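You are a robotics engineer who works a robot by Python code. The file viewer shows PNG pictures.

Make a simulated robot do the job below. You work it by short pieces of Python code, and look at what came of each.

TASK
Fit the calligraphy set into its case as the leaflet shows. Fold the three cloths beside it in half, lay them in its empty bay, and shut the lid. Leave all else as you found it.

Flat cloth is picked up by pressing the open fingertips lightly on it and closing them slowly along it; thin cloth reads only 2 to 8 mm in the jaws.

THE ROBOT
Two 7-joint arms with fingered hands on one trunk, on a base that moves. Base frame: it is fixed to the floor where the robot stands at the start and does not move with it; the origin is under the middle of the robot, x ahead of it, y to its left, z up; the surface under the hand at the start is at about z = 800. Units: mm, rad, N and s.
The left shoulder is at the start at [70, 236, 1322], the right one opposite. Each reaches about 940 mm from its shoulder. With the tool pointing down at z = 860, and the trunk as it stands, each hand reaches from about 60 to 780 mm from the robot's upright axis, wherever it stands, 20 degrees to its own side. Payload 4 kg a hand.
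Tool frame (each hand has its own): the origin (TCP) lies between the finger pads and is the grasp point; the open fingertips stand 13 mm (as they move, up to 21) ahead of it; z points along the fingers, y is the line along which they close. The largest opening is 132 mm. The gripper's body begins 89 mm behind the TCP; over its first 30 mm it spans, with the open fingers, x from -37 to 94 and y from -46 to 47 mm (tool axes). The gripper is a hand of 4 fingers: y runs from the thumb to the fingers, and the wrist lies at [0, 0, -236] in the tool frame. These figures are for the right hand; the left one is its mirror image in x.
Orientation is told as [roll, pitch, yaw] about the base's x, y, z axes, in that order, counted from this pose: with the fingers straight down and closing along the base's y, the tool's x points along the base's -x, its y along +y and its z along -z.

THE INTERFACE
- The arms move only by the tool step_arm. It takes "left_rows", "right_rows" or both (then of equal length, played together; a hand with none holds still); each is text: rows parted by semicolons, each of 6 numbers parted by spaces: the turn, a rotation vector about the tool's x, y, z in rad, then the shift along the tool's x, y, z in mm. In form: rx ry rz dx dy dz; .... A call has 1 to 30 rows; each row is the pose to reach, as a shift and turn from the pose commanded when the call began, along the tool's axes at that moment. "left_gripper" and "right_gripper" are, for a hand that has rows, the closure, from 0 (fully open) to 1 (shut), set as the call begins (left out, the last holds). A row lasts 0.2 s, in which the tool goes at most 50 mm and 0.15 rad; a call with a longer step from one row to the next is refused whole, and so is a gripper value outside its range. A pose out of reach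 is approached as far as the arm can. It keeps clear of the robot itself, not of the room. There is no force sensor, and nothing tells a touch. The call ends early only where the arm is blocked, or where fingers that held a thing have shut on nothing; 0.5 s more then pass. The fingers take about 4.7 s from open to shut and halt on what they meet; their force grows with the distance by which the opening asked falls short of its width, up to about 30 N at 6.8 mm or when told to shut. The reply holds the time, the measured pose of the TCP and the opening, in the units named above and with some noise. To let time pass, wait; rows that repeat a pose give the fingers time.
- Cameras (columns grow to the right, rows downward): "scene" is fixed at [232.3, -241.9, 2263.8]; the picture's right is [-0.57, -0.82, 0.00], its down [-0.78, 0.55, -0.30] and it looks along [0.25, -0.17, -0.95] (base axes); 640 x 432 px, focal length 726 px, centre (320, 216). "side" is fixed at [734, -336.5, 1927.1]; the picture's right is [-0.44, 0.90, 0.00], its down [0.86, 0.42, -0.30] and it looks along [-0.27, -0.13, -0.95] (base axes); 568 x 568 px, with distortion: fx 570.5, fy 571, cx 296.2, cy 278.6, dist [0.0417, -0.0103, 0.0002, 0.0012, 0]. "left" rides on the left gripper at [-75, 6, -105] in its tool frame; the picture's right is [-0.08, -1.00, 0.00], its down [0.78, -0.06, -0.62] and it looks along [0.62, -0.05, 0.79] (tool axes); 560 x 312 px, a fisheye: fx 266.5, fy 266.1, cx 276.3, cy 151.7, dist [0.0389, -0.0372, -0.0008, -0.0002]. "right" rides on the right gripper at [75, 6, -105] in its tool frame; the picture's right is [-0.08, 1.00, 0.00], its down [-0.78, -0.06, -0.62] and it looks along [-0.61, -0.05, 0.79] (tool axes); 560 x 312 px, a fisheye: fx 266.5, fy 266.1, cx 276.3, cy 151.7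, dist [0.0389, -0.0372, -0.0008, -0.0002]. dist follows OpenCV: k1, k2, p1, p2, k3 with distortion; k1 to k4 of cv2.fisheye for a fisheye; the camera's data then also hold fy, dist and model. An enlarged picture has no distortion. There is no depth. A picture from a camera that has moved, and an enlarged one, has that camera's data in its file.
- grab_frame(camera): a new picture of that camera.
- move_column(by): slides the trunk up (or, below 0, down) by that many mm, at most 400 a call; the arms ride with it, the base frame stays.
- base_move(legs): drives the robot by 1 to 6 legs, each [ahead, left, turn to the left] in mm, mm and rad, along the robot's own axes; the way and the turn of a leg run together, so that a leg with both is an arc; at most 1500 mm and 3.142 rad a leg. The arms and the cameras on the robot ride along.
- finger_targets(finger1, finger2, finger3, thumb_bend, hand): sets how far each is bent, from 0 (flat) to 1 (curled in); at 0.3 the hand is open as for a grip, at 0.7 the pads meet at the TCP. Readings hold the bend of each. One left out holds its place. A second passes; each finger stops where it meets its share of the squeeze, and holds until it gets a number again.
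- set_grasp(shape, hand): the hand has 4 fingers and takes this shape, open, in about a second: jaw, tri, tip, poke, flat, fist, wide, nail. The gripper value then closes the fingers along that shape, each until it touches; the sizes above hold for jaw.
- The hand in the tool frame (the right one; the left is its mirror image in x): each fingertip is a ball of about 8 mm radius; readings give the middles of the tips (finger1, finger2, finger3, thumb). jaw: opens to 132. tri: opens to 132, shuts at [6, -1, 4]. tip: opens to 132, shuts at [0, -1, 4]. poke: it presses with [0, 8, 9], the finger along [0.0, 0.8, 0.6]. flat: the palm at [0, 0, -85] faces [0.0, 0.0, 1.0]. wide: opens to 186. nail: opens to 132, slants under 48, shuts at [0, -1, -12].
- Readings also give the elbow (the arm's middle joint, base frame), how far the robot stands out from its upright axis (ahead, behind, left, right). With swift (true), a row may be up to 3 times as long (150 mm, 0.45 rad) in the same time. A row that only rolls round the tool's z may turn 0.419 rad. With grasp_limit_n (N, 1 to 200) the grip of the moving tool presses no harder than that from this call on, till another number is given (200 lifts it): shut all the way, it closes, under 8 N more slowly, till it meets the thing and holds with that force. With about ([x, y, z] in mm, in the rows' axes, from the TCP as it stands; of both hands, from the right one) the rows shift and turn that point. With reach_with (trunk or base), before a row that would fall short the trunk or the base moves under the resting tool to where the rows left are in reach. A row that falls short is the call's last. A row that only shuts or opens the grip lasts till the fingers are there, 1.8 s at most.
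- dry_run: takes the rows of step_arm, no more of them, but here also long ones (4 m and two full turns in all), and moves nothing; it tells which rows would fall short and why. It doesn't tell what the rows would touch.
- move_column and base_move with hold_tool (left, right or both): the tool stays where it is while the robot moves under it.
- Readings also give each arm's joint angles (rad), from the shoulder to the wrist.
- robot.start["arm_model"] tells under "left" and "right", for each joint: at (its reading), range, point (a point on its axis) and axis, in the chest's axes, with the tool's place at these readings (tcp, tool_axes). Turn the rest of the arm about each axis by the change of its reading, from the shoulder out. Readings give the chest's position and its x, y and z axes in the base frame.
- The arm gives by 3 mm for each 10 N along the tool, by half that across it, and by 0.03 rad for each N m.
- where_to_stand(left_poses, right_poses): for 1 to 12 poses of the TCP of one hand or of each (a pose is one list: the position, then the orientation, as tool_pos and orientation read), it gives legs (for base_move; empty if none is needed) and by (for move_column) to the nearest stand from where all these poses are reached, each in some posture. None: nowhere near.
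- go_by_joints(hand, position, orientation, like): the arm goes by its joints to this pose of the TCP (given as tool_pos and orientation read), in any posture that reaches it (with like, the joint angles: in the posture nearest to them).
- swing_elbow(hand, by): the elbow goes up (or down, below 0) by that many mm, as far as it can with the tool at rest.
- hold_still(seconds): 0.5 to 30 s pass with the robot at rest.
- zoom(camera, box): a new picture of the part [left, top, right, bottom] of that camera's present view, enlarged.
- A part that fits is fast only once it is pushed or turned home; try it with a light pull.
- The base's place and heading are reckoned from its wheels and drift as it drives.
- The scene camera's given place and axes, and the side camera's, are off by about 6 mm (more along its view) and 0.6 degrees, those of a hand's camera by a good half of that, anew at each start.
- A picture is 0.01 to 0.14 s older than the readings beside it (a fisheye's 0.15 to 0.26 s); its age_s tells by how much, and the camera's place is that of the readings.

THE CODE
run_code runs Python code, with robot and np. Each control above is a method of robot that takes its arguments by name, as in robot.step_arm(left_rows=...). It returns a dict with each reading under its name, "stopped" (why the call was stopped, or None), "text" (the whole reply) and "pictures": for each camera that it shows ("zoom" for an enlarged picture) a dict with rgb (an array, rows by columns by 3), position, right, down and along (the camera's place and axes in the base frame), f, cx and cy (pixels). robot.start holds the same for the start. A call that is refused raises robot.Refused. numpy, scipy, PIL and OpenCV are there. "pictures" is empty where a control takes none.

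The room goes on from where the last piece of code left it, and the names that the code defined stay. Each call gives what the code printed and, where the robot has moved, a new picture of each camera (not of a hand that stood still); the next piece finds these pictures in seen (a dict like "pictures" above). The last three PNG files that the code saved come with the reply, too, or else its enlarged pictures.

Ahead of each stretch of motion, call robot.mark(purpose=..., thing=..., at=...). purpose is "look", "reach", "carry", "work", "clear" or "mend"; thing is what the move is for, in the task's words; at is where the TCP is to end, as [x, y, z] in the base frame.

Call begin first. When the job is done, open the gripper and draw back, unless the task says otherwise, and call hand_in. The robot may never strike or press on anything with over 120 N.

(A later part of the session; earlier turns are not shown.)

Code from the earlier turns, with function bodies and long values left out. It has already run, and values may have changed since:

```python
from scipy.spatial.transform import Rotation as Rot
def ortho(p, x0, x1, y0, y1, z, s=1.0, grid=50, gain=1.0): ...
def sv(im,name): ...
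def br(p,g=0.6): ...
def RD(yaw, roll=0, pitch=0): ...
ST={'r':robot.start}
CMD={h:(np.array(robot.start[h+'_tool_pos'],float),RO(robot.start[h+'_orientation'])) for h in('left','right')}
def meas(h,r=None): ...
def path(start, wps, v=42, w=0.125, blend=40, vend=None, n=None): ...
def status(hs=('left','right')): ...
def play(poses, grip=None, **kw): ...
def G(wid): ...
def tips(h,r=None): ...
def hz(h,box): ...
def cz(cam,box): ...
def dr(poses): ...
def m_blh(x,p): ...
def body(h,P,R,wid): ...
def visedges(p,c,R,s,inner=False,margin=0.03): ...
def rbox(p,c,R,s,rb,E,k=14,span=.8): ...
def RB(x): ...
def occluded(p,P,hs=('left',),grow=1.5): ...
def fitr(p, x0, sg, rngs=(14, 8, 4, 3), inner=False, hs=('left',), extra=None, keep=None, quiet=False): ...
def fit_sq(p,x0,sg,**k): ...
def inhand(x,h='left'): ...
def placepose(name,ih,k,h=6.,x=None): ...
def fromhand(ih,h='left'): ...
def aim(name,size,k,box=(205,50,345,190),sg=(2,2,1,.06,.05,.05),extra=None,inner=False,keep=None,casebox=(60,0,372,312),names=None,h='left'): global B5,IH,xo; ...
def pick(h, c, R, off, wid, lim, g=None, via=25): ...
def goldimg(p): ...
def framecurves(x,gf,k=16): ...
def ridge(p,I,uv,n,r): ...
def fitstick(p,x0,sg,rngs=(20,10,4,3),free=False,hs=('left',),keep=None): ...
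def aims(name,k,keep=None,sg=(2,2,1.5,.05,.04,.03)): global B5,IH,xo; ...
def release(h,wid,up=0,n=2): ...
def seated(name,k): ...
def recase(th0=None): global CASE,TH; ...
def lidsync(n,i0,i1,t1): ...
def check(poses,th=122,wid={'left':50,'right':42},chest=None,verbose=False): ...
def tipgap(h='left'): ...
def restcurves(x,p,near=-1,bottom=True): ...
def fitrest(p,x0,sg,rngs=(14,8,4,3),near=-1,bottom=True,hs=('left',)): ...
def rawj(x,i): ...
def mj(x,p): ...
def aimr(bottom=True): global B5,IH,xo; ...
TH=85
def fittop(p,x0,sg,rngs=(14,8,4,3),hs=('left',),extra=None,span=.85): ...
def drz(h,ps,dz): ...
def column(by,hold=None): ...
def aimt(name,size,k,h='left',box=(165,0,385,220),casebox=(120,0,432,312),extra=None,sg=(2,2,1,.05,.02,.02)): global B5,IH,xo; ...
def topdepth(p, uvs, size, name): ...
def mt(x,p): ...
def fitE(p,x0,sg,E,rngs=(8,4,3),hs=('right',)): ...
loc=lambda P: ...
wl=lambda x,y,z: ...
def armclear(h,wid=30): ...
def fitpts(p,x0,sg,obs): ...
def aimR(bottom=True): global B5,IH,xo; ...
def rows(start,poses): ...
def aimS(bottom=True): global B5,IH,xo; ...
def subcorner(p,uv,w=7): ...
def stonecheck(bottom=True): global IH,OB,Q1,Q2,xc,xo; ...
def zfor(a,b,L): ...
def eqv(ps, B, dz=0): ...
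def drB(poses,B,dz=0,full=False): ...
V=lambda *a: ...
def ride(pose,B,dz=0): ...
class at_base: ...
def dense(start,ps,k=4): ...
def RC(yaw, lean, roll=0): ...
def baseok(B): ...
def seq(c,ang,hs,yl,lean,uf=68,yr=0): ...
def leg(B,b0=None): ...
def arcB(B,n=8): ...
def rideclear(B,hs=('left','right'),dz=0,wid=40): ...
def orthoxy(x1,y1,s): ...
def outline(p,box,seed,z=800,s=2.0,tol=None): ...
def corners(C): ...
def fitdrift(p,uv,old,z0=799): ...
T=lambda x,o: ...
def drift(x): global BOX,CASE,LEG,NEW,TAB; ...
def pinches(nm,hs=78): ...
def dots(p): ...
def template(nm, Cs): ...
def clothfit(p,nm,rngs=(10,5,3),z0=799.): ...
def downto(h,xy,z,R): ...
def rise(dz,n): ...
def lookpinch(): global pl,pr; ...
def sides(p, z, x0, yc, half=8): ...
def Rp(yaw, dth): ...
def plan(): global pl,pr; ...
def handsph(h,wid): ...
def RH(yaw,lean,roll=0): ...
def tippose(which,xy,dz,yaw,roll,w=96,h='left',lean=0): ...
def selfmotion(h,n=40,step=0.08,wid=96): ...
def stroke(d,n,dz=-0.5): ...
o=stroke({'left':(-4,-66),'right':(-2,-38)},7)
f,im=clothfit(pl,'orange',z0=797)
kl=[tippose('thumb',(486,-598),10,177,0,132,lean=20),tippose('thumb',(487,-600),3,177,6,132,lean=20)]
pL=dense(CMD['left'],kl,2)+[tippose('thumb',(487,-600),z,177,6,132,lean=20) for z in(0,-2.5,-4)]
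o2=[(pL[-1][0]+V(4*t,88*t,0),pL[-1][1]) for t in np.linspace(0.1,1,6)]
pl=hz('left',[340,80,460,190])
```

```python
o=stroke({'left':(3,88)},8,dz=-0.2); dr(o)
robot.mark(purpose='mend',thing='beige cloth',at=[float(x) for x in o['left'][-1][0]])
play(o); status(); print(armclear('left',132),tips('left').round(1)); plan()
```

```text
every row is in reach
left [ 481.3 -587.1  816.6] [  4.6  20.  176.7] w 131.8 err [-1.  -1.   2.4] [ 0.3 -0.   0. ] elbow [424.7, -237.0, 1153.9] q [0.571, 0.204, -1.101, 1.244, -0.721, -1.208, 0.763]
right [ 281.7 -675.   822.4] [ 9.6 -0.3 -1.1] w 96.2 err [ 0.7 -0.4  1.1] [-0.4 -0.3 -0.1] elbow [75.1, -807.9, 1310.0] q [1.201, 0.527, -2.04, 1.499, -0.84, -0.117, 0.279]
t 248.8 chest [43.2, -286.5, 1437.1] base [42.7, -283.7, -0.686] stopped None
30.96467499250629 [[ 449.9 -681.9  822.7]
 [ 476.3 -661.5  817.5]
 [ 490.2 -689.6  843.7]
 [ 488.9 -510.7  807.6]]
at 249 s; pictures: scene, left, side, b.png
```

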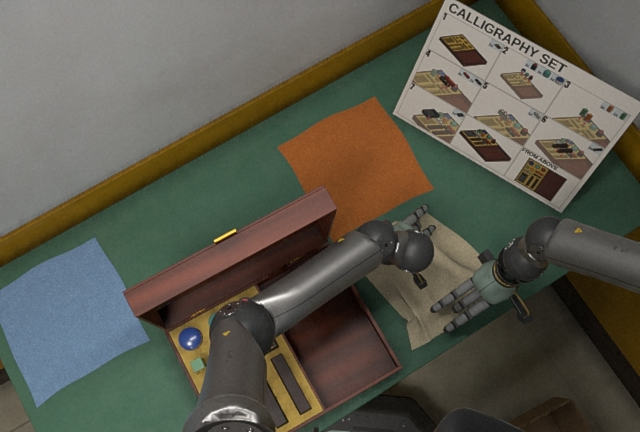

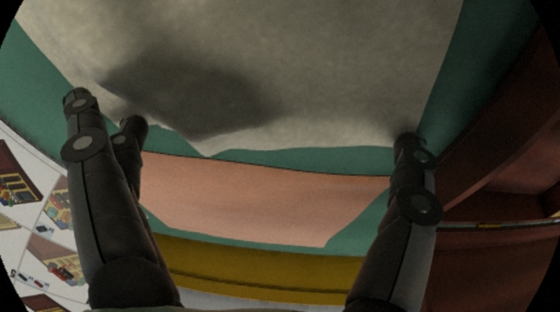

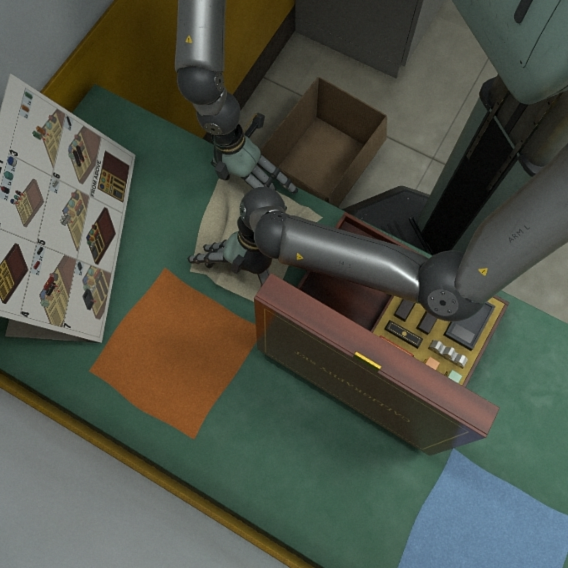

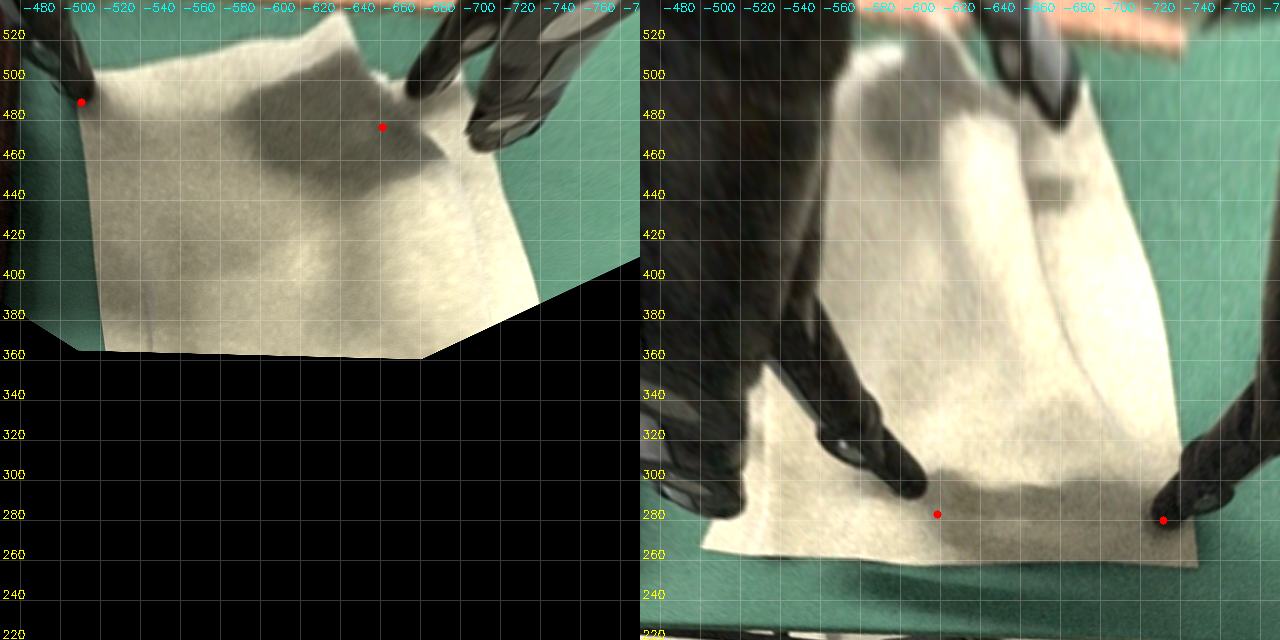

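```python
kl=[tippose('finger',(480,-675),11,177,-2,132,lean=20),tippose('finger',(484,-688),4,177,2,132,lean=19)]
pL=dense(CMD['left'],kl,2)+[tippose('finger',(484,-688),z,177,2,132,lean=19) for z in(0,-2.8)]
print((np.array(ST['r']['left_fingertips'])@pL[-1][1].T+pL[-1][0]).round(1))
o2=[(pL[-1][0]+V(-4*t,-58*t,0),pL[-1][1]) for t in np.linspace(0.1,1,6)]; check({'left':pL+o2},TH,{'left':132,'right':96},verbose=True); dr({'left':pL+o2})
robot.mark(purpose='mend',thing='beige cloth',at=[float(x) for x in pL[-1][0]])
play({'left':pL}); status(); print(armclear('left',132),tips('left').round(1))
pl=hz('left',[60,50,220,200]); sv(br(pl,.5),'c.png')
```

```text
[[ 458.1 -710.5  807.5]
 [ 483.5 -688.4  804.7]
 [ 499.1 -718.9  827.1]
 [ 489.1 -537.2  813.8]]
left rows 12 ik err 0.1 lid: arm 32 (row 0) hand 57 (row 0) wall 348 elbow [ 368. -380. 1213.] q [ 0.78 -0.23 -1.07  0.5  -0.57 -1.11  0.54]
 arm [32 35 35 38 39 40 42 46 51 57 66 76] 
 hand [ 57  60  64  68  69  70  74  83  92 101 111 120]
arm to arm 30
every row is in reach
left [ 484.6 -613.8  815. ] [ -2.6  19.1 176.7] w 131.8 err [-0.5  0.5  1.8] [-0.4 -0.1 -0.3] elbow [401.1, -300.0, 1167.9] q [0.637, 0.017, -1.026, 0.956, -0.754, -1.269, 0.702]
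right [ 281.7 -675.   822.2] [ 9.6 -0.2 -1.1] w 95.7 err [ 0.7 -0.4  0.9] [-0.4 -0.2 -0.1] elbow [74.0, -807.8, 1310.1] q [1.201, 0.527, -2.04, 1.497, -0.838, -0.117, 0.278]
t 250.3 chest [43.2, -285.9, 1437.2] base [42.7, -283.6, -0.684] stopped None
38.67303274239859 [[ 457.2 -709.9  810. ]
 [ 482.6 -687.9  807.1]
 [ 498.1 -718.3  829.7]
 [ 489.2 -537.6  814. ]]
at 250 s; pictures: scene, left, side, c.png
```

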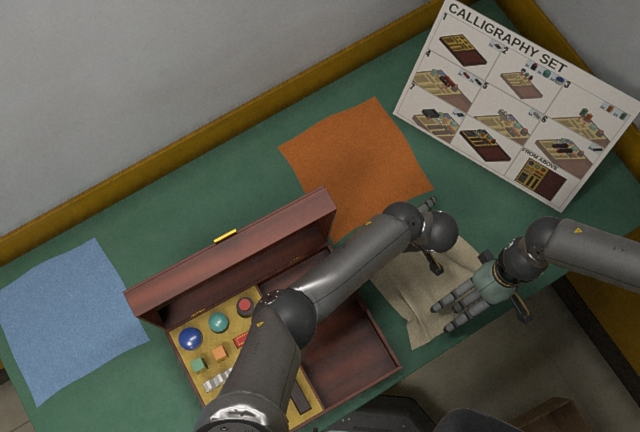

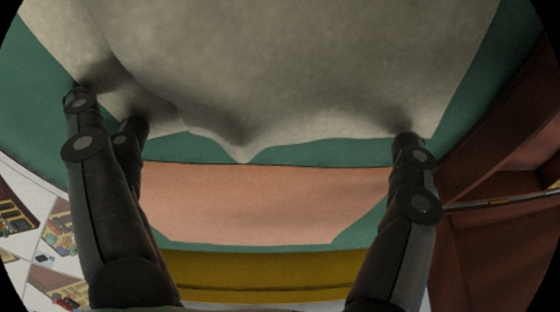

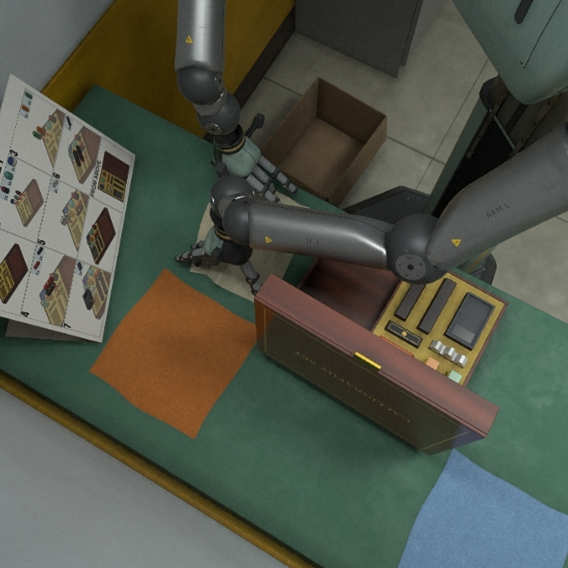

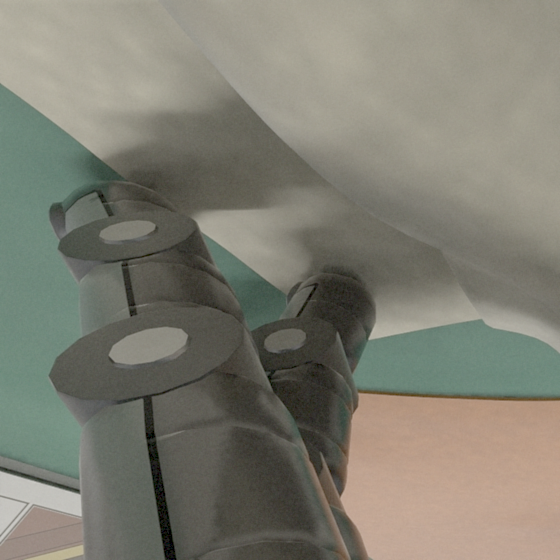

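```python
o=stroke({'left':(-3,-57)},8,dz=-0.7)
robot.mark(purpose='mend',thing='beige cloth',at=[float(x) for x in o['left'][-1][0]])
play(o); status(); print(armclear('left',132),tips('left').round(1)); plan()
B_=cz('scene',[335,190,520,365]); sv(ortho(B_,220,540,-780,-460,799,s=2,grid=20,gain=1.4),'c.png')
```

```text
left [ 481.6 -671.   813.6] [ -2.3  19.  177. ] w 132.1 err [-0.5  0.3  1.1] [-0.7 -0.  -0.1] elbow [375.1, -367.1, 1203.0] q [0.759, -0.182, -1.066, 0.597, -0.593, -1.14, 0.569]
right [ 281.5 -675.   822.4] [ 9.5 -0.2 -1.1] w 95.9 err [ 0.5 -0.4  1.1] [-0.5 -0.2 -0.1] elbow [75.2, -807.7, 1310.0] q [1.201, 0.527, -2.04, 1.499, -0.84, -0.117, 0.279]
t 252.3 chest [42.7, -286.2, 1437.2] base [42.7, -283.7, -0.684] stopped None
68.76912174401481 [[ 454.5 -767.2  809.1]
 [ 479.9 -745.2  806. ]
 [ 495.4 -775.4  828.8]
 [ 486.  -594.8  812.2]]
at 252 s; pictures: scene, left, side, b.png, c.png
```

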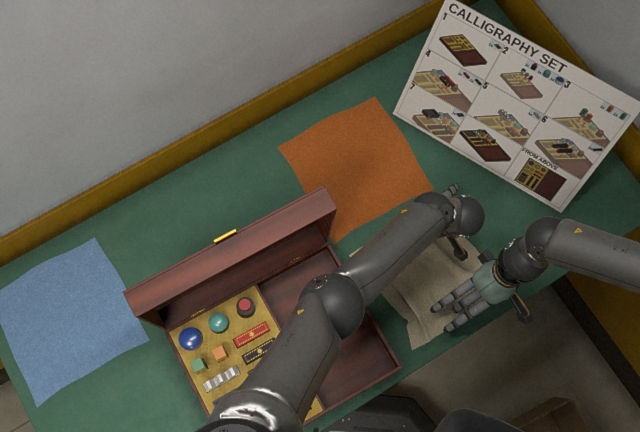

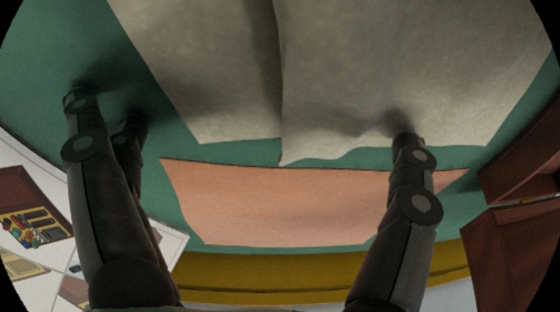

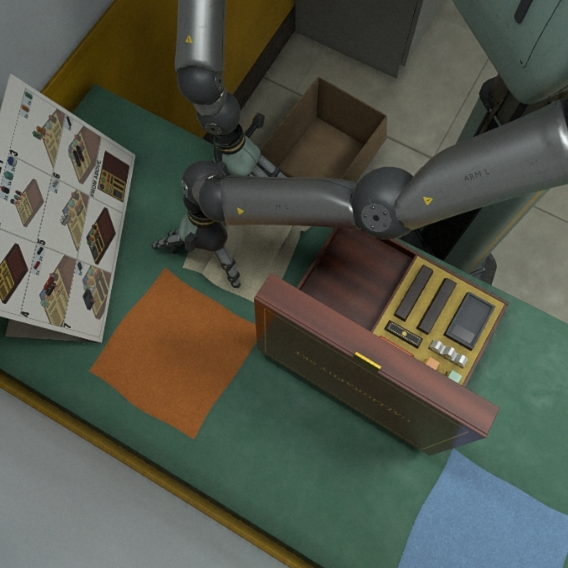

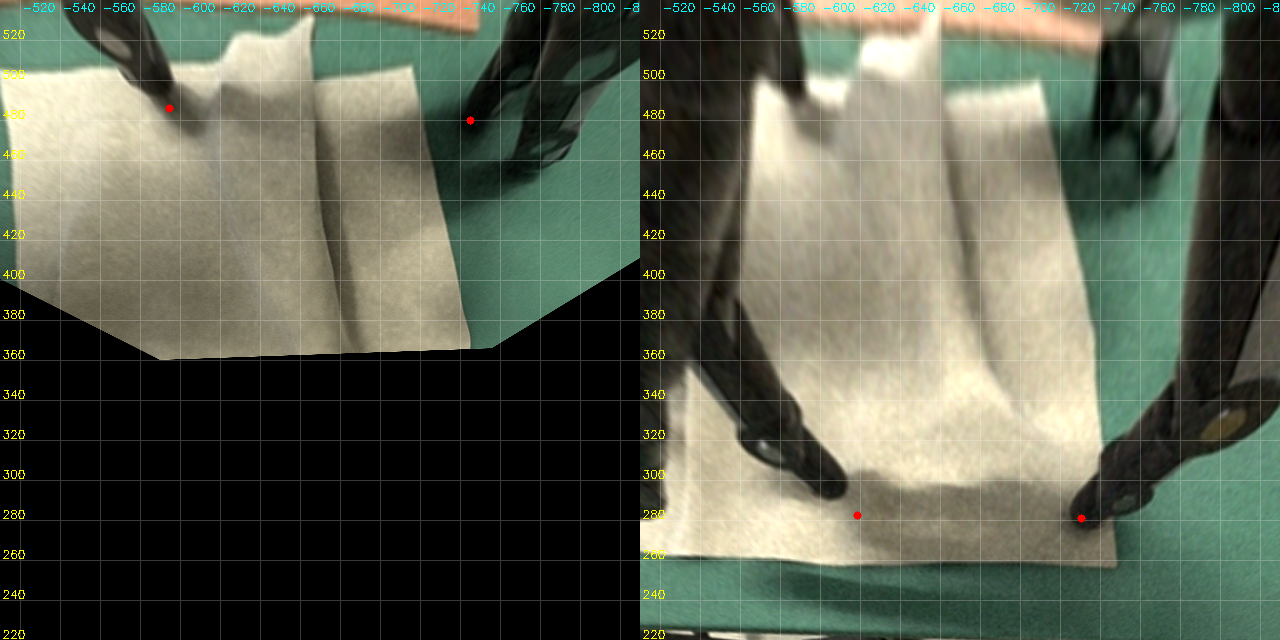

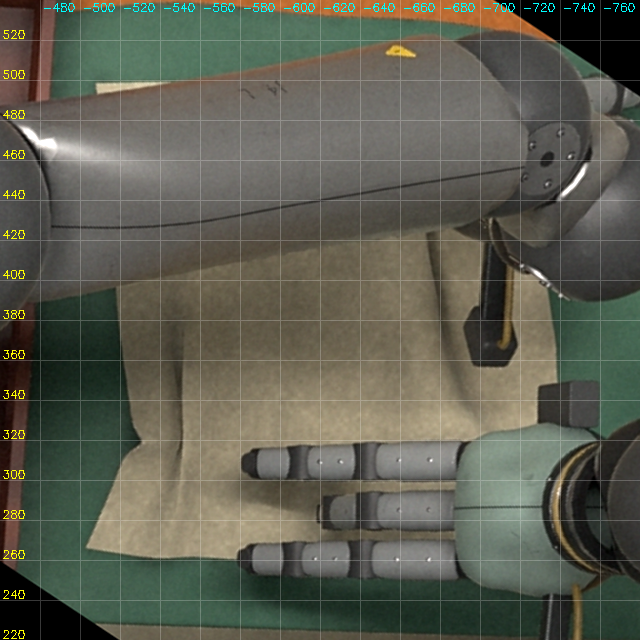

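```python
ft=np.array(ST['r']['left_fingertips']); R=Rot.from_euler('y',-29,degrees=True).as_matrix()@Rp(177,-4)
print((ft@R.T).round(1))
def op(xy,z): return (V(xy[0],xy[1],z)-R@ft[0],R)
p1=op((472,-707),807.2+8); mid=((CMD['left'][0]+p1[0])/2+[0,0,8],CMD['left'][1]@Rot.from_rotvec(0.5*Rot.from_matrix(CMD['left'][1].T@R).as_rotvec()).as_matrix())
pL=[(CMD['left'][0]+[0,3,7],CMD['left'][1])]+dense((CMD['left'][0]+[0,3,7],CMD['left'][1]),[mid,p1],2)+[op((472,-707),807.2+z) for z in(2,-1,-3)]
o2=[(pL[-1][0]+V(-2*t,-44*t,0),R) for t in np.linspace(0.1,1,6)]; check({'left':pL+o2},TH,{'left':132,'right':96},verbose=True); dr({'left':pL+o2})
print([(ft@R_.T+p).round(0)[:,2].tolist() for p,R_ in pL], (ft@R.T+pL[-1][0]).round(1))
```

```text
[[ -23.9  -96.2  -13.3]
 [   1.2  -73.8  -10.9]
 [  13.1 -104.8   13. ]
 [   3.    76.2    2.6]]
left rows 14 ik err 0.3 lid: arm 57 (row 3) hand 59 (row 4) wall 336 elbow [ 370. -369. 1203.] q [ 0.77 -0.19 -1.24  0.6  -0.53 -1.22  0.65]
 arm [70 63 59 57 58 59 60 61 62 65 69 73 78 84] 
 hand [115 101  88  73  59  59  59  60  63  70  77  84  91  99]
arm to arm 28
every row is in reach
[[814.0, 811.0, 833.0, 819.0], [816.0, 815.0, 838.0, 824.0], [819.0, 819.0, 842.0, 830.0], [817.0, 818.0, 842.0, 830.0], [815.0, 818.0, 841.0, 831.0], [809.0, 812.0, 835.0, 825.0], [806.0, 809.0, 832.0, 822.0], [804.0, 807.0, 830.0, 820.0]] [[ 472.  -707.   804.2]
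 [ 497.1 -684.5  806.6]
 [ 509.  -715.5  830.4]
 [ 498.9 -534.5  820.1]]
at 252 s; pictures: scene, side
```

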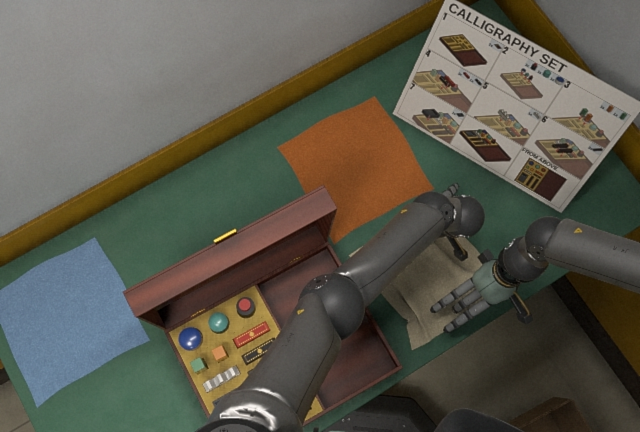

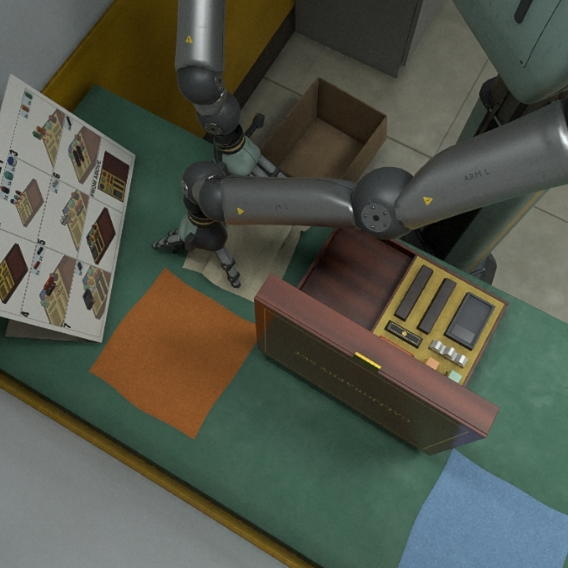

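```python
R=Rot.from_euler('y',-30,degrees=True).as_matrix()@Rp(177,-6.5)
p1=op((472,-707),807.2+8); mid=((CMD['left'][0]+p1[0])/2+[0,0,8],CMD['left'][1]@Rot.from_rotvec(0.5*Rot.from_matrix(CMD['left'][1].T@R).as_rotvec()).as_matrix())
pL=[(CMD['left'][0]+[0,3,7],CMD['left'][1])]+dense((CMD['left'][0]+[0,3,7],CMD['left'][1]),[mid,p1],2)+[op((472,-707),807.2+z) for z in(2,-1,-3)]
o2=[(pL[-1][0]+V(-2*t,-44*t,0),R) for t in np.linspace(0.1,1,6)]; dr({'left':pL+o2})
robot.mark(purpose='mend',thing='beige cloth',at=[float(x) for x in o2[-1][0]])
play({'left':pL}); status(('left',)); print(tips('left').round(1))
e=(meas('left')[0]-CMD['left'][0])[2]
if e>1.2:
    play(stroke({'left':(-2,-43)},6,dz=-0.6)); status(('left',)); print(tips('left').round(1))
plan()
```

```text
every row is in reach
left [ 493.3 -610.3  821.1] [ -8.   29.8 176.6] w 132.1 err [-0.3  0.6 -0.5] [-0.2  0.2 -0.1] elbow [392.0, -320.0, 1175.0] q [0.675, -0.037, -1.187, 0.892, -0.634, -1.393, 0.738]
t 255.1 chest [43.4, -286.8, 1437.1] base [42.7, -283.7, -0.686] stopped None
[[ 468.4 -711.7  807.6]
 [ 496.2 -683.6  807.7]
 [ 508.4 -715.2  830.6]
 [ 494.7 -534.2  826.4]]
at 255 s; pictures: scene, left, side, b.png
```

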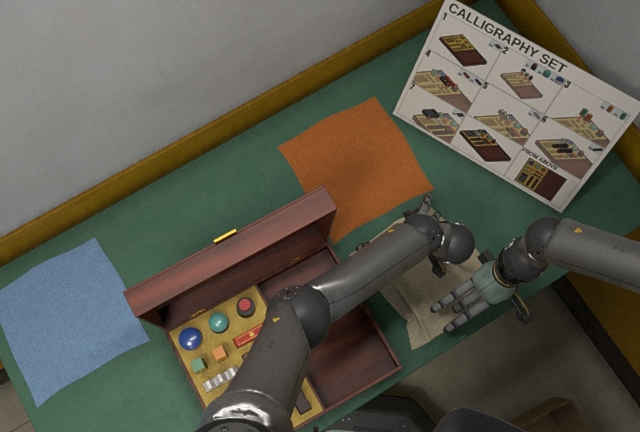

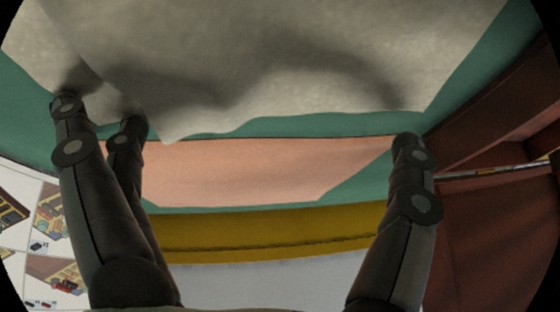

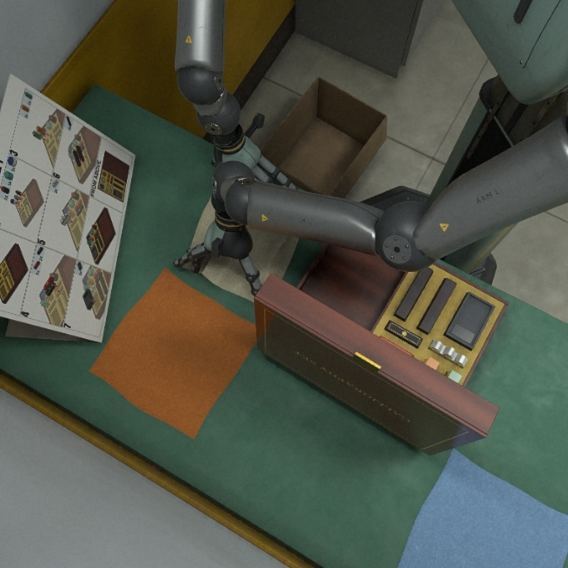

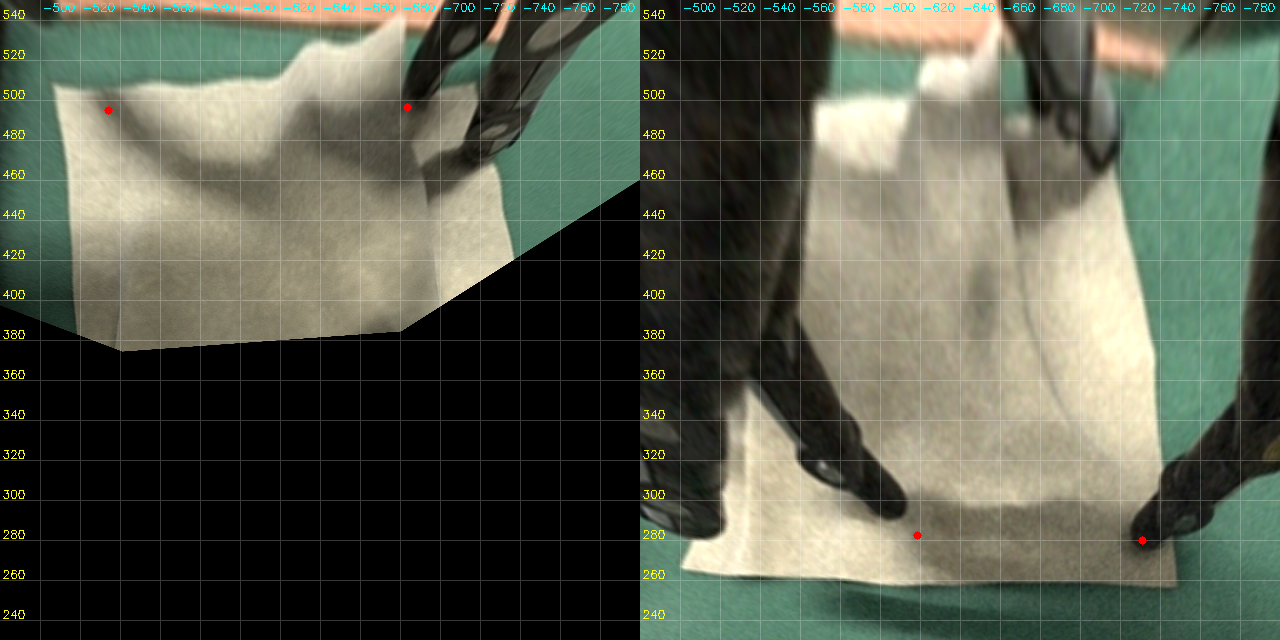

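```python
play(stroke({'left':(-2,-43)},6,dz=-0.2)); status(('left',)); print(tips('left').round(1)); plan()
```

```text
left [ 491.5 -654.2  821.3] [ -8.   29.8 176.6] w 131.3 err [-0.1 -0.3 -0.1] [-0.2  0.2 -0.1] elbow [364.0, -373.1, 1203.0] q [0.761, -0.209, -1.22, 0.592, -0.518, -1.279, 0.639]
t 256.8 chest [43.3, -287.3, 1437.1] base [42.7, -283.6, -0.686] stopped None
[[ 467.2 -752.8  806.5]
 [ 494.4 -727.5  807.9]
 [ 506.6 -759.1  830.8]
 [ 492.9 -578.1  826.6]]
at 257 s; pictures: scene, left, side, b.png
```

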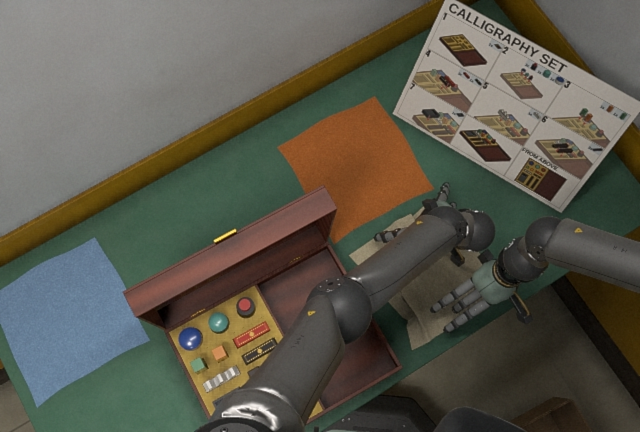

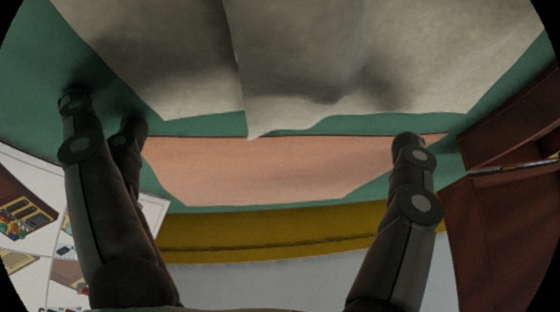

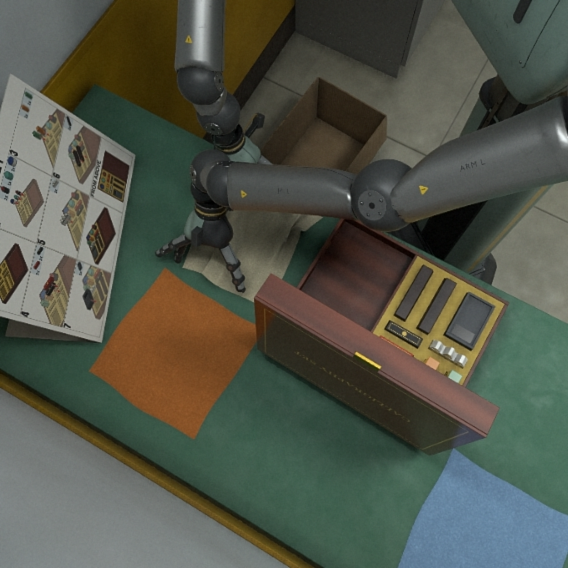

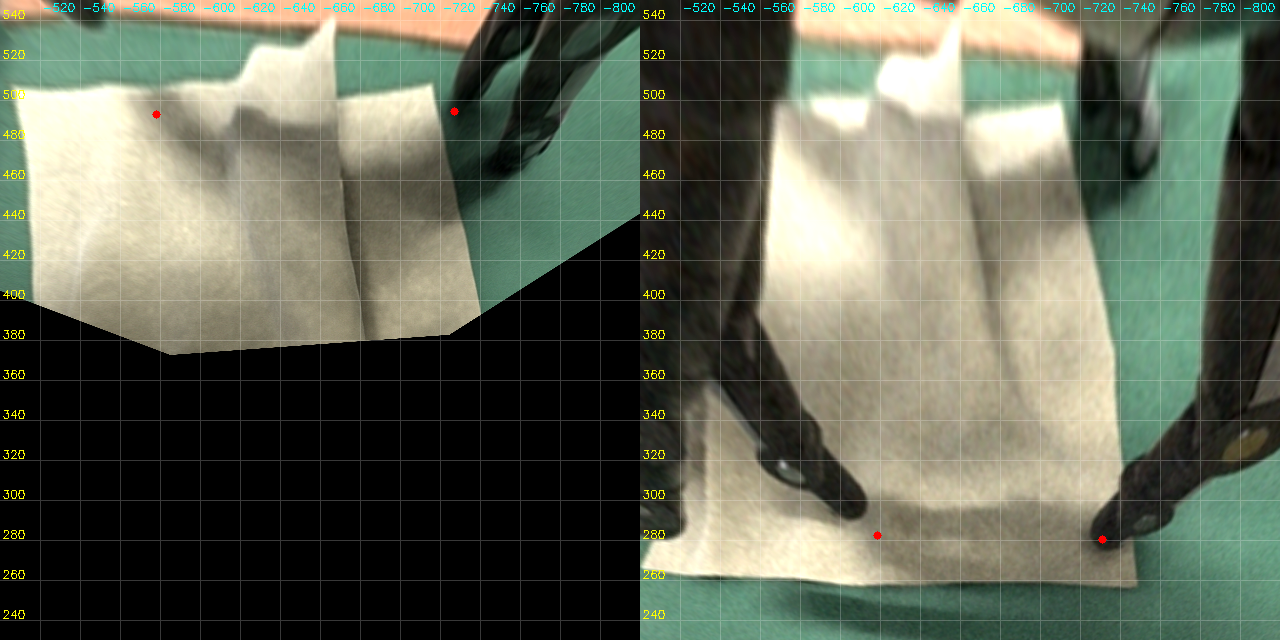

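```python
ft=np.array(ST['r']['left_fingertips']); R=Rot.from_euler('y',-26,degrees=True).as_matrix()@Rp(177,6.5)
def tp(xy,z): return (V(xy[0],xy[1],z)-R@ft[3],R)
print((ft@R.T+tp((482,-585),807.8)[0]).round(1))
up=(CMD['left'][0]+[0,0,6],CMD['left'][1])
pL=[up]+dense(up,[tp((482,-585),813)],3)+[tp((482,-585),z) for z in(808.5,805.3)]
o2=[(pL[-1][0]+V(0,44*t,0),R) for t in np.linspace(0.1,1,6)]; check({'left':pL+o2},TH,{'left':132,'right':96},verbose=True); dr({'left':pL+o2})
robot.mark(purpose='mend',thing='beige cloth',at=[float(x) for x in o2[-1][0]])
play({'left':pL}); status(('left',)); print(tips('left').round(1))
e=(meas('left')[0]-CMD['left'][0])[2]
play(stroke({'left':(0,44)},6,dz=float(np.clip(e-2.0,-2,0.5)))); status(('left',)); print(tips('left').round(1))
plan()
```

```text
[[ 437.9 -756.3  824.8]
 [ 467.4 -734.5  819.2]
 [ 478.5 -762.2  847.1]
 [ 482.  -585.   807.8]]
left rows 12 ik err 0.1 lid: arm 59 (row 11) hand 78 (row 11) wall 337 elbow [ 421. -272. 1165.] q [ 0.65  0.12 -1.28  1.15 -0.58 -1.22  0.78]
 arm [91 79 71 64 65 66 65 64 62 61 60 59] 
 hand [ 99 102 107 112 112 113 109 103  96  90  84  78]
arm to arm 22
every row is in reach
left [ 472.7 -659.7  816.3] [  4.6  26.4 176.2] w 131.3 err [-0.1  0.4  0.9] [ 0.4 -0.5 -0.3] elbow [404.9, -317.0, 1181.1] q [0.716, -0.007, -1.306, 0.949, -0.569, -1.161, 0.764]
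t 258.5 chest [43.3, -286.7, 1436.9] base [42.7, -283.7, -0.684] stopped None
[[ 436.2 -759.1  824.1]
 [ 466.9 -734.   817.1]
 [ 477.6 -762.   844.9]
 [ 481.9 -582.7  808. ]]
left [ 472.  -618.2  816.8] [  4.8  26.  176.4] w 131.0 err [-0.8 -2.1  2.5] [ 0.2 -0.1 -0.2] elbow [422.8, -272.1, 1166.0] q [0.656, 0.126, -1.285, 1.155, -0.611, -1.222, 0.808]
t 260.1 chest [43.1, -286.8, 1436.9] base [42.7, -283.7, -0.686] stopped None
[[ 435.8 -717.7  825.1]
 [ 466.4 -692.5  817.8]
 [ 477.3 -720.4  845.7]
 [ 481.2 -543.4  807.7]]
at 260 s; pictures: scene, left, side, b.png
```

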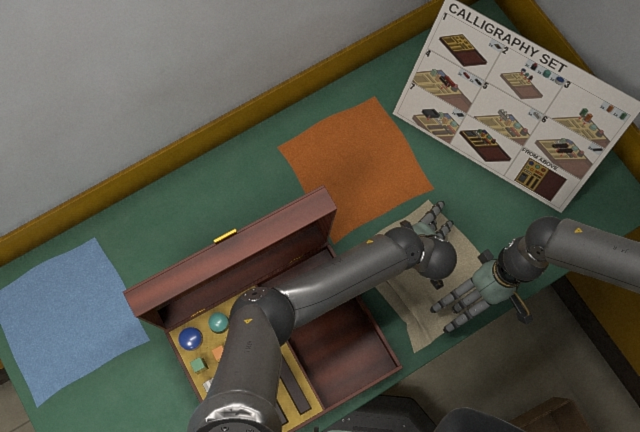

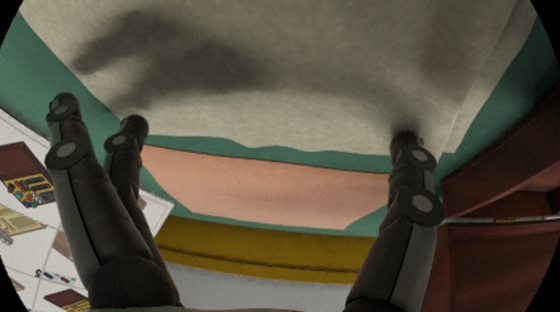

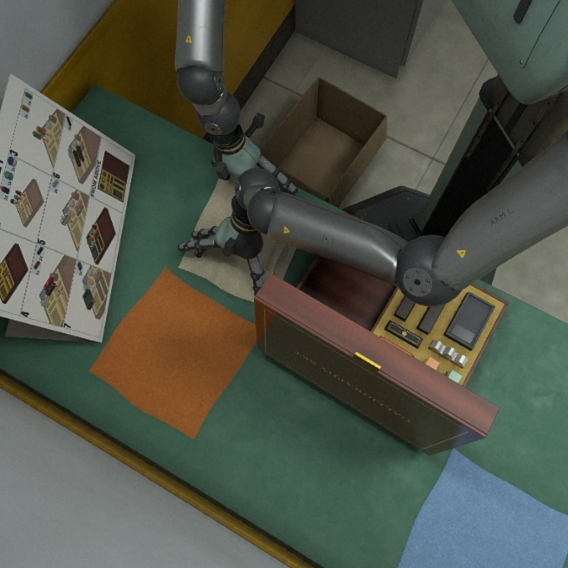

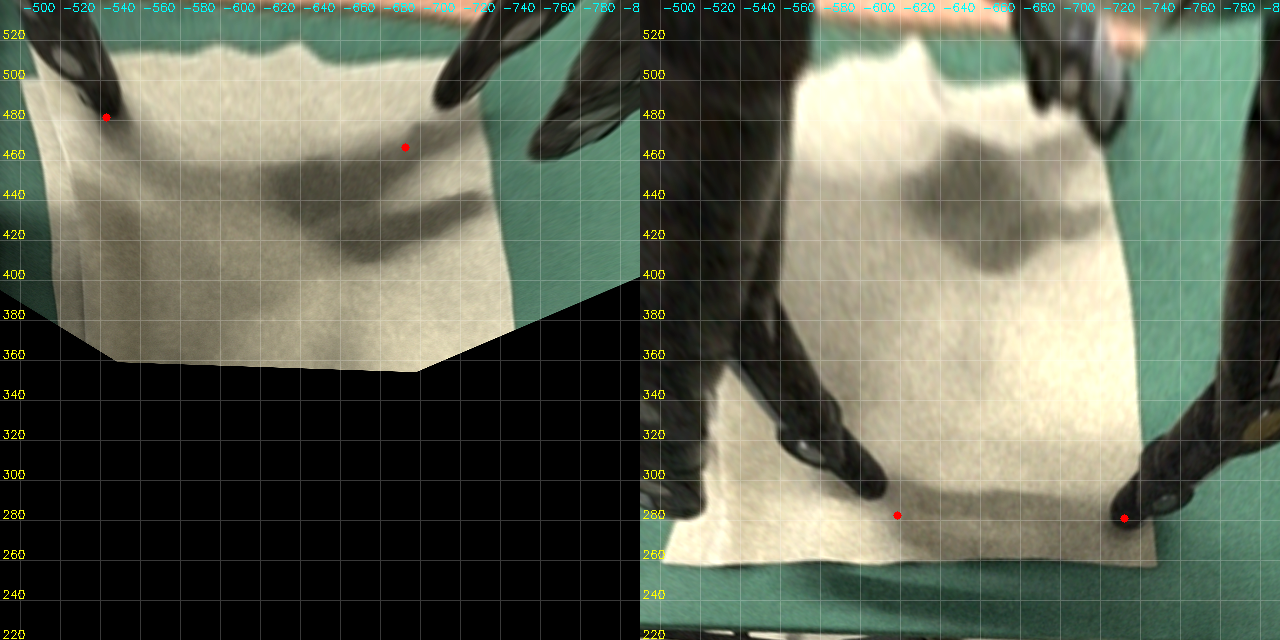

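```python
A=cz('side',[160,150,340,320]); oa=ortho(A,220,540,-780,-460,799.5,s=2,grid=20,gain=1.4); sv(oa,'c.png')
def RP(h,yaw,lean,dth):
    # pinch orientation; yaw of the fold line; lean>0 puts the wrist towards the near end
    return (RD(yaw+180)@Rot.from_euler('y',lean,degrees=True).as_matrix() if h=='left' else RD(yaw)@Rot.from_euler('y',-lean,degrees=True).as_matrix())@Rot.from_euler('x',-dth,degrees=True).as_matrix()
print((-236*RP('left',5,15,0)[:,2]).round(),(-236*RP('right',5,15,0)[:,2]).round())
def pinchpose(h,xy,dz,R):
    z={'left':807.1,'right':808.1}[h]+dz; return (V(xy[0],xy[1],z)-R@V(0,0,5),R)
RL=RP('left',5,15,0.7); RR=RP('right',5,5,0.4)
pL=path(CMD['left'],[(CMD['left'][0]+[0,0,14],None),pinchpose('left',(483,-602),14,RL)],v=8,w=0.04,blend=8,n=14)
pR=path(CMD['right'],[(CMD['right'][0]+[0,0,14],None),pinchpose('right',(284,-624),14,RR)],v=8,w=0.04,blend=8,n=14)
check({'left':pL,'right':pR},TH,{'left':80,'right':60},verbose=True); dr({'left':pL,'right':pR})
robot.mark(purpose='reach',thing='beige cloth',at=[483.,-602.,812.])
play({'left':[(CMD['left'][0]+[0,0,7],CMD['left'][1])],'right':[(CMD['right'][0]+[0,0,7],CMD['right'][1])]})
play({'left':pL[2:],'right':pR[2:]},{'left':G(38),'right':G(38)},grasp_limit_n=14); status(); print(armclear('left',38),tips('left').round(1),tips('right').round(1)); plan()
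A=cz('side',[160,150,340,320]); B_=cz('scene',[335,190,520,365])
sv(np.hstack([ortho(p,220,540,-780,-460,799.5,s=2,grid=20,gain=1.4) for p in(A,B_)]),'a.png')
```

```text
[-61.  -5. 228.] [-61.  -5. 228.]
left rows 14 ik err 0.2 lid: arm 24 (row 13) hand 85 (row 13) wall 342 elbow [ 400. -282. 1157.] q [ 0.58  0.04 -0.88  1.04 -0.84 -1.3   0.81]
 arm [58 56 56 53 50 47 44 41 37 34 31 28 25 24] 
 hand [97 97 96 95 94 93 92 91 90 89 88 87 86 85]
right rows 14 ik err 0.1 lid: arm 255 (row 13) hand 236 (row 10) wall 521 elbow [  93. -796. 1303.] q [ 1.19  0.46 -2.08  1.68 -0.83 -0.43  0.36]
arm to arm 25
every row is in reach
left [ 481.8 -601.4  825.6] [   0.8   15.3 -175.3] w 37.7 err [ 0.1  0.7 -0.3] [-0.1 -0.3 -0.4] elbow [399.0, -276.9, 1153.9] q [0.567, 0.058, -0.881, 1.073, -0.843, -1.312, 0.81]
right [ 283.2 -623.7  825.6] [ 0.6 -4.8  4.8] w 38.0 err [-0.4  0.4 -1.5] [ 0.2  0.2 -0.2] elbow [90.0, -797.1, 1300.0] q [1.18, 0.468, -2.066, 1.688, -0.836, -0.443, 0.365]
t 263.9 chest [44.1, -286.7, 1436.7] base [42.7, -283.6, -0.686] stopped None
24.85531697569847 [[ 465.  -704.4  831.3]
 [ 485.5 -628.1  820.2]
 [ 509.1 -701.6  845.8]
 [ 480.4 -572.5  822.2]] [[ 251.  -523.   836.9]
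 [ 281.5 -596.7  821.4]
 [ 295.8 -518.7  840.6]
 [ 286.3 -652.4  821.9]]
at 264 s; pictures: scene, right, left, side, c.png, b.png, a.png
```

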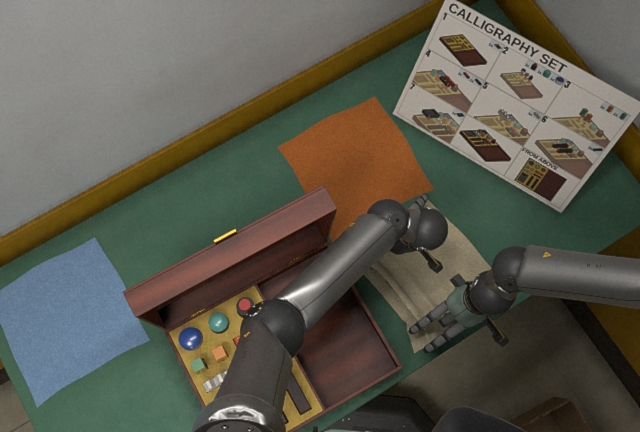

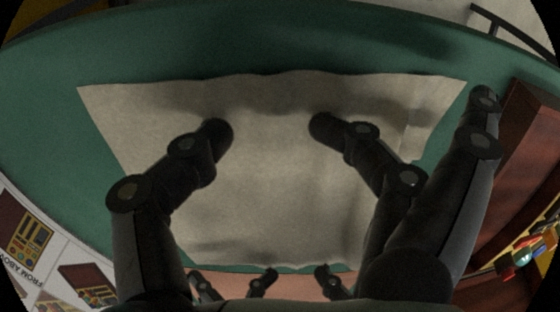

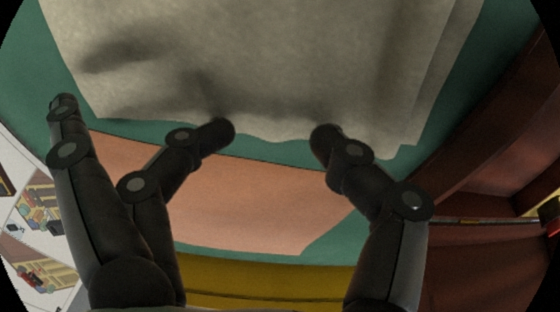

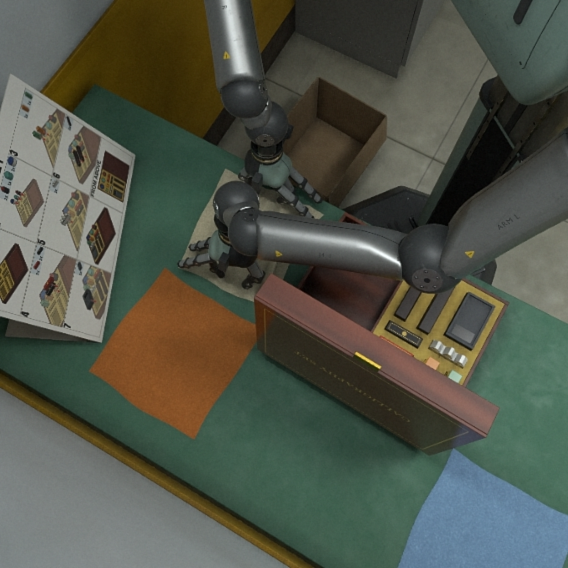

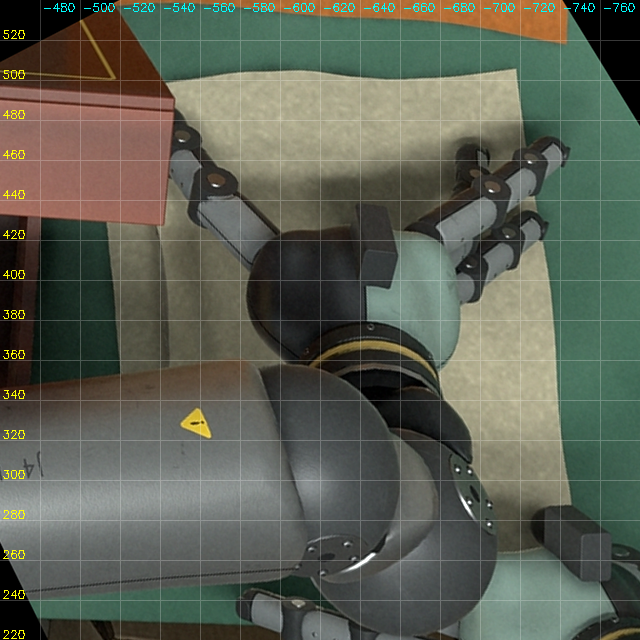

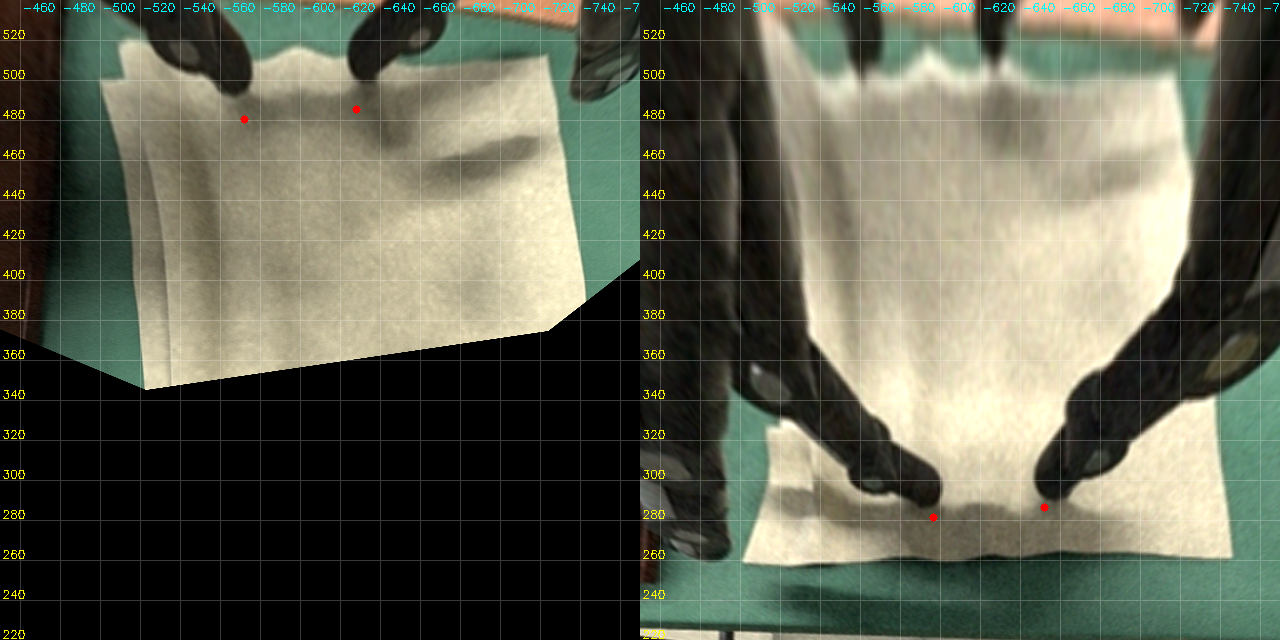

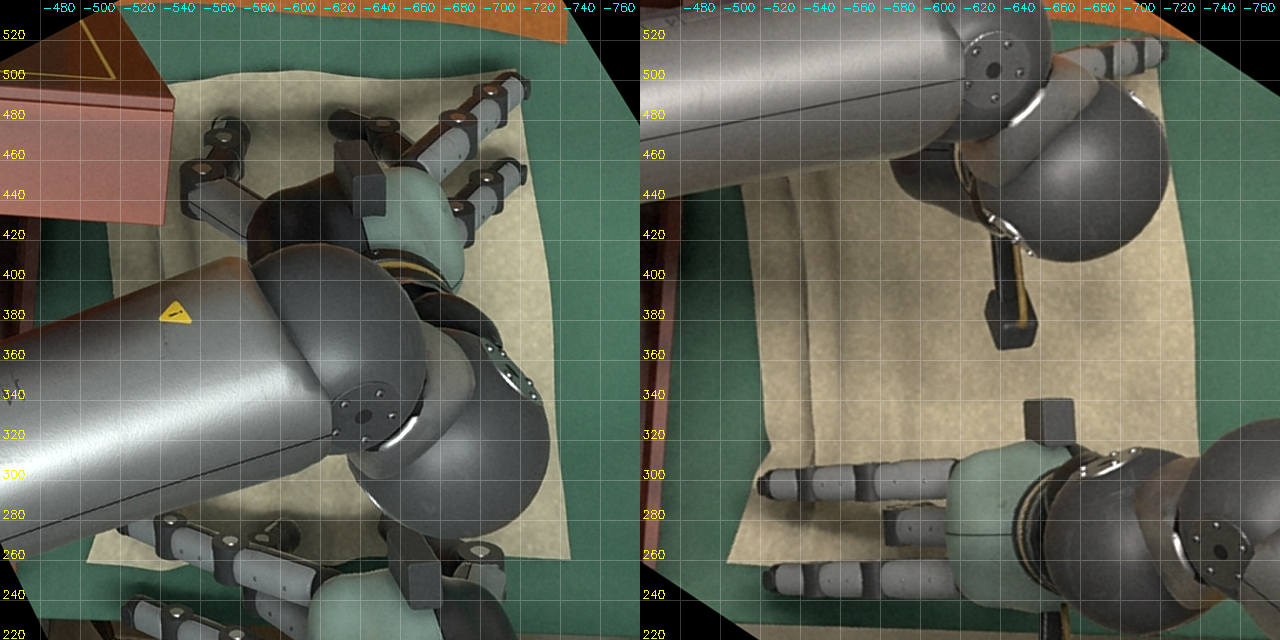

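```python
RL=RP('left',5,18,0.7)
def approach(h,xy,R,dz):
    a=CMD[h]; b=pinchpose(h,xy,5,R); return dense(a,[b],2)+[pinchpose(h,xy,z,R) for z in(1,dz)]
play({'left':approach('left',(481,-606.5),RL,-1.8),'right':approach('right',(285,-619),RR,-1.4)}); lookpinch(); print(armclear('left',38),tips('left').round(1),tips('right').round(1))
```

```text
left [ 480.2 -606.2  813.6] [   0.4   18.1 -175. ] w 39.3 err [0.7 0.4 3.5] [ 0.3 -0.1  0.1] elbow [398.9, -286.9, 1159.9] q [0.599, 0.038, -0.986, 1.007, -0.744, -1.286, 0.805]
right [ 284.1 -618.   813.2] [ 0.4 -5.   4.7] w 38.2 err [-0.5  1.1  1.5] [-0.   0.  -0.3] elbow [93.9, -790.0, 1291.0] q [1.152, 0.443, -2.07, 1.648, -0.815, -0.452, 0.351]
t 265.0 chest [42.7, -285.3, 1437.2] base [42.7, -283.7, -0.684] stopped None
[[-22.5, 101.7, -9.8], [0.1, 27.2, 5.3], [23.7, 102.3, -13.0], [0.0, -29.0, 3.1]] [[22.6, 103.2, -12.2], [-0.2, 27.0, 4.5], [-22.5, 103.7, -12.1], [-0.1, -28.0, 2.8]]
38.143098701880135 [[ 464.5 -709.6  816.6]
 [ 484.3 -633.2  808.8]
 [ 507.3 -706.4  834. ]
 [ 478.7 -577.2  810.5]] [[ 252.1 -517.2  824.1]
 [ 282.5 -591.   808.9]
 [ 296.8 -513.   827.9]
 [ 286.8 -645.9  810.2]]
at 265 s; pictures: scene, right, left, side, a.png
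```

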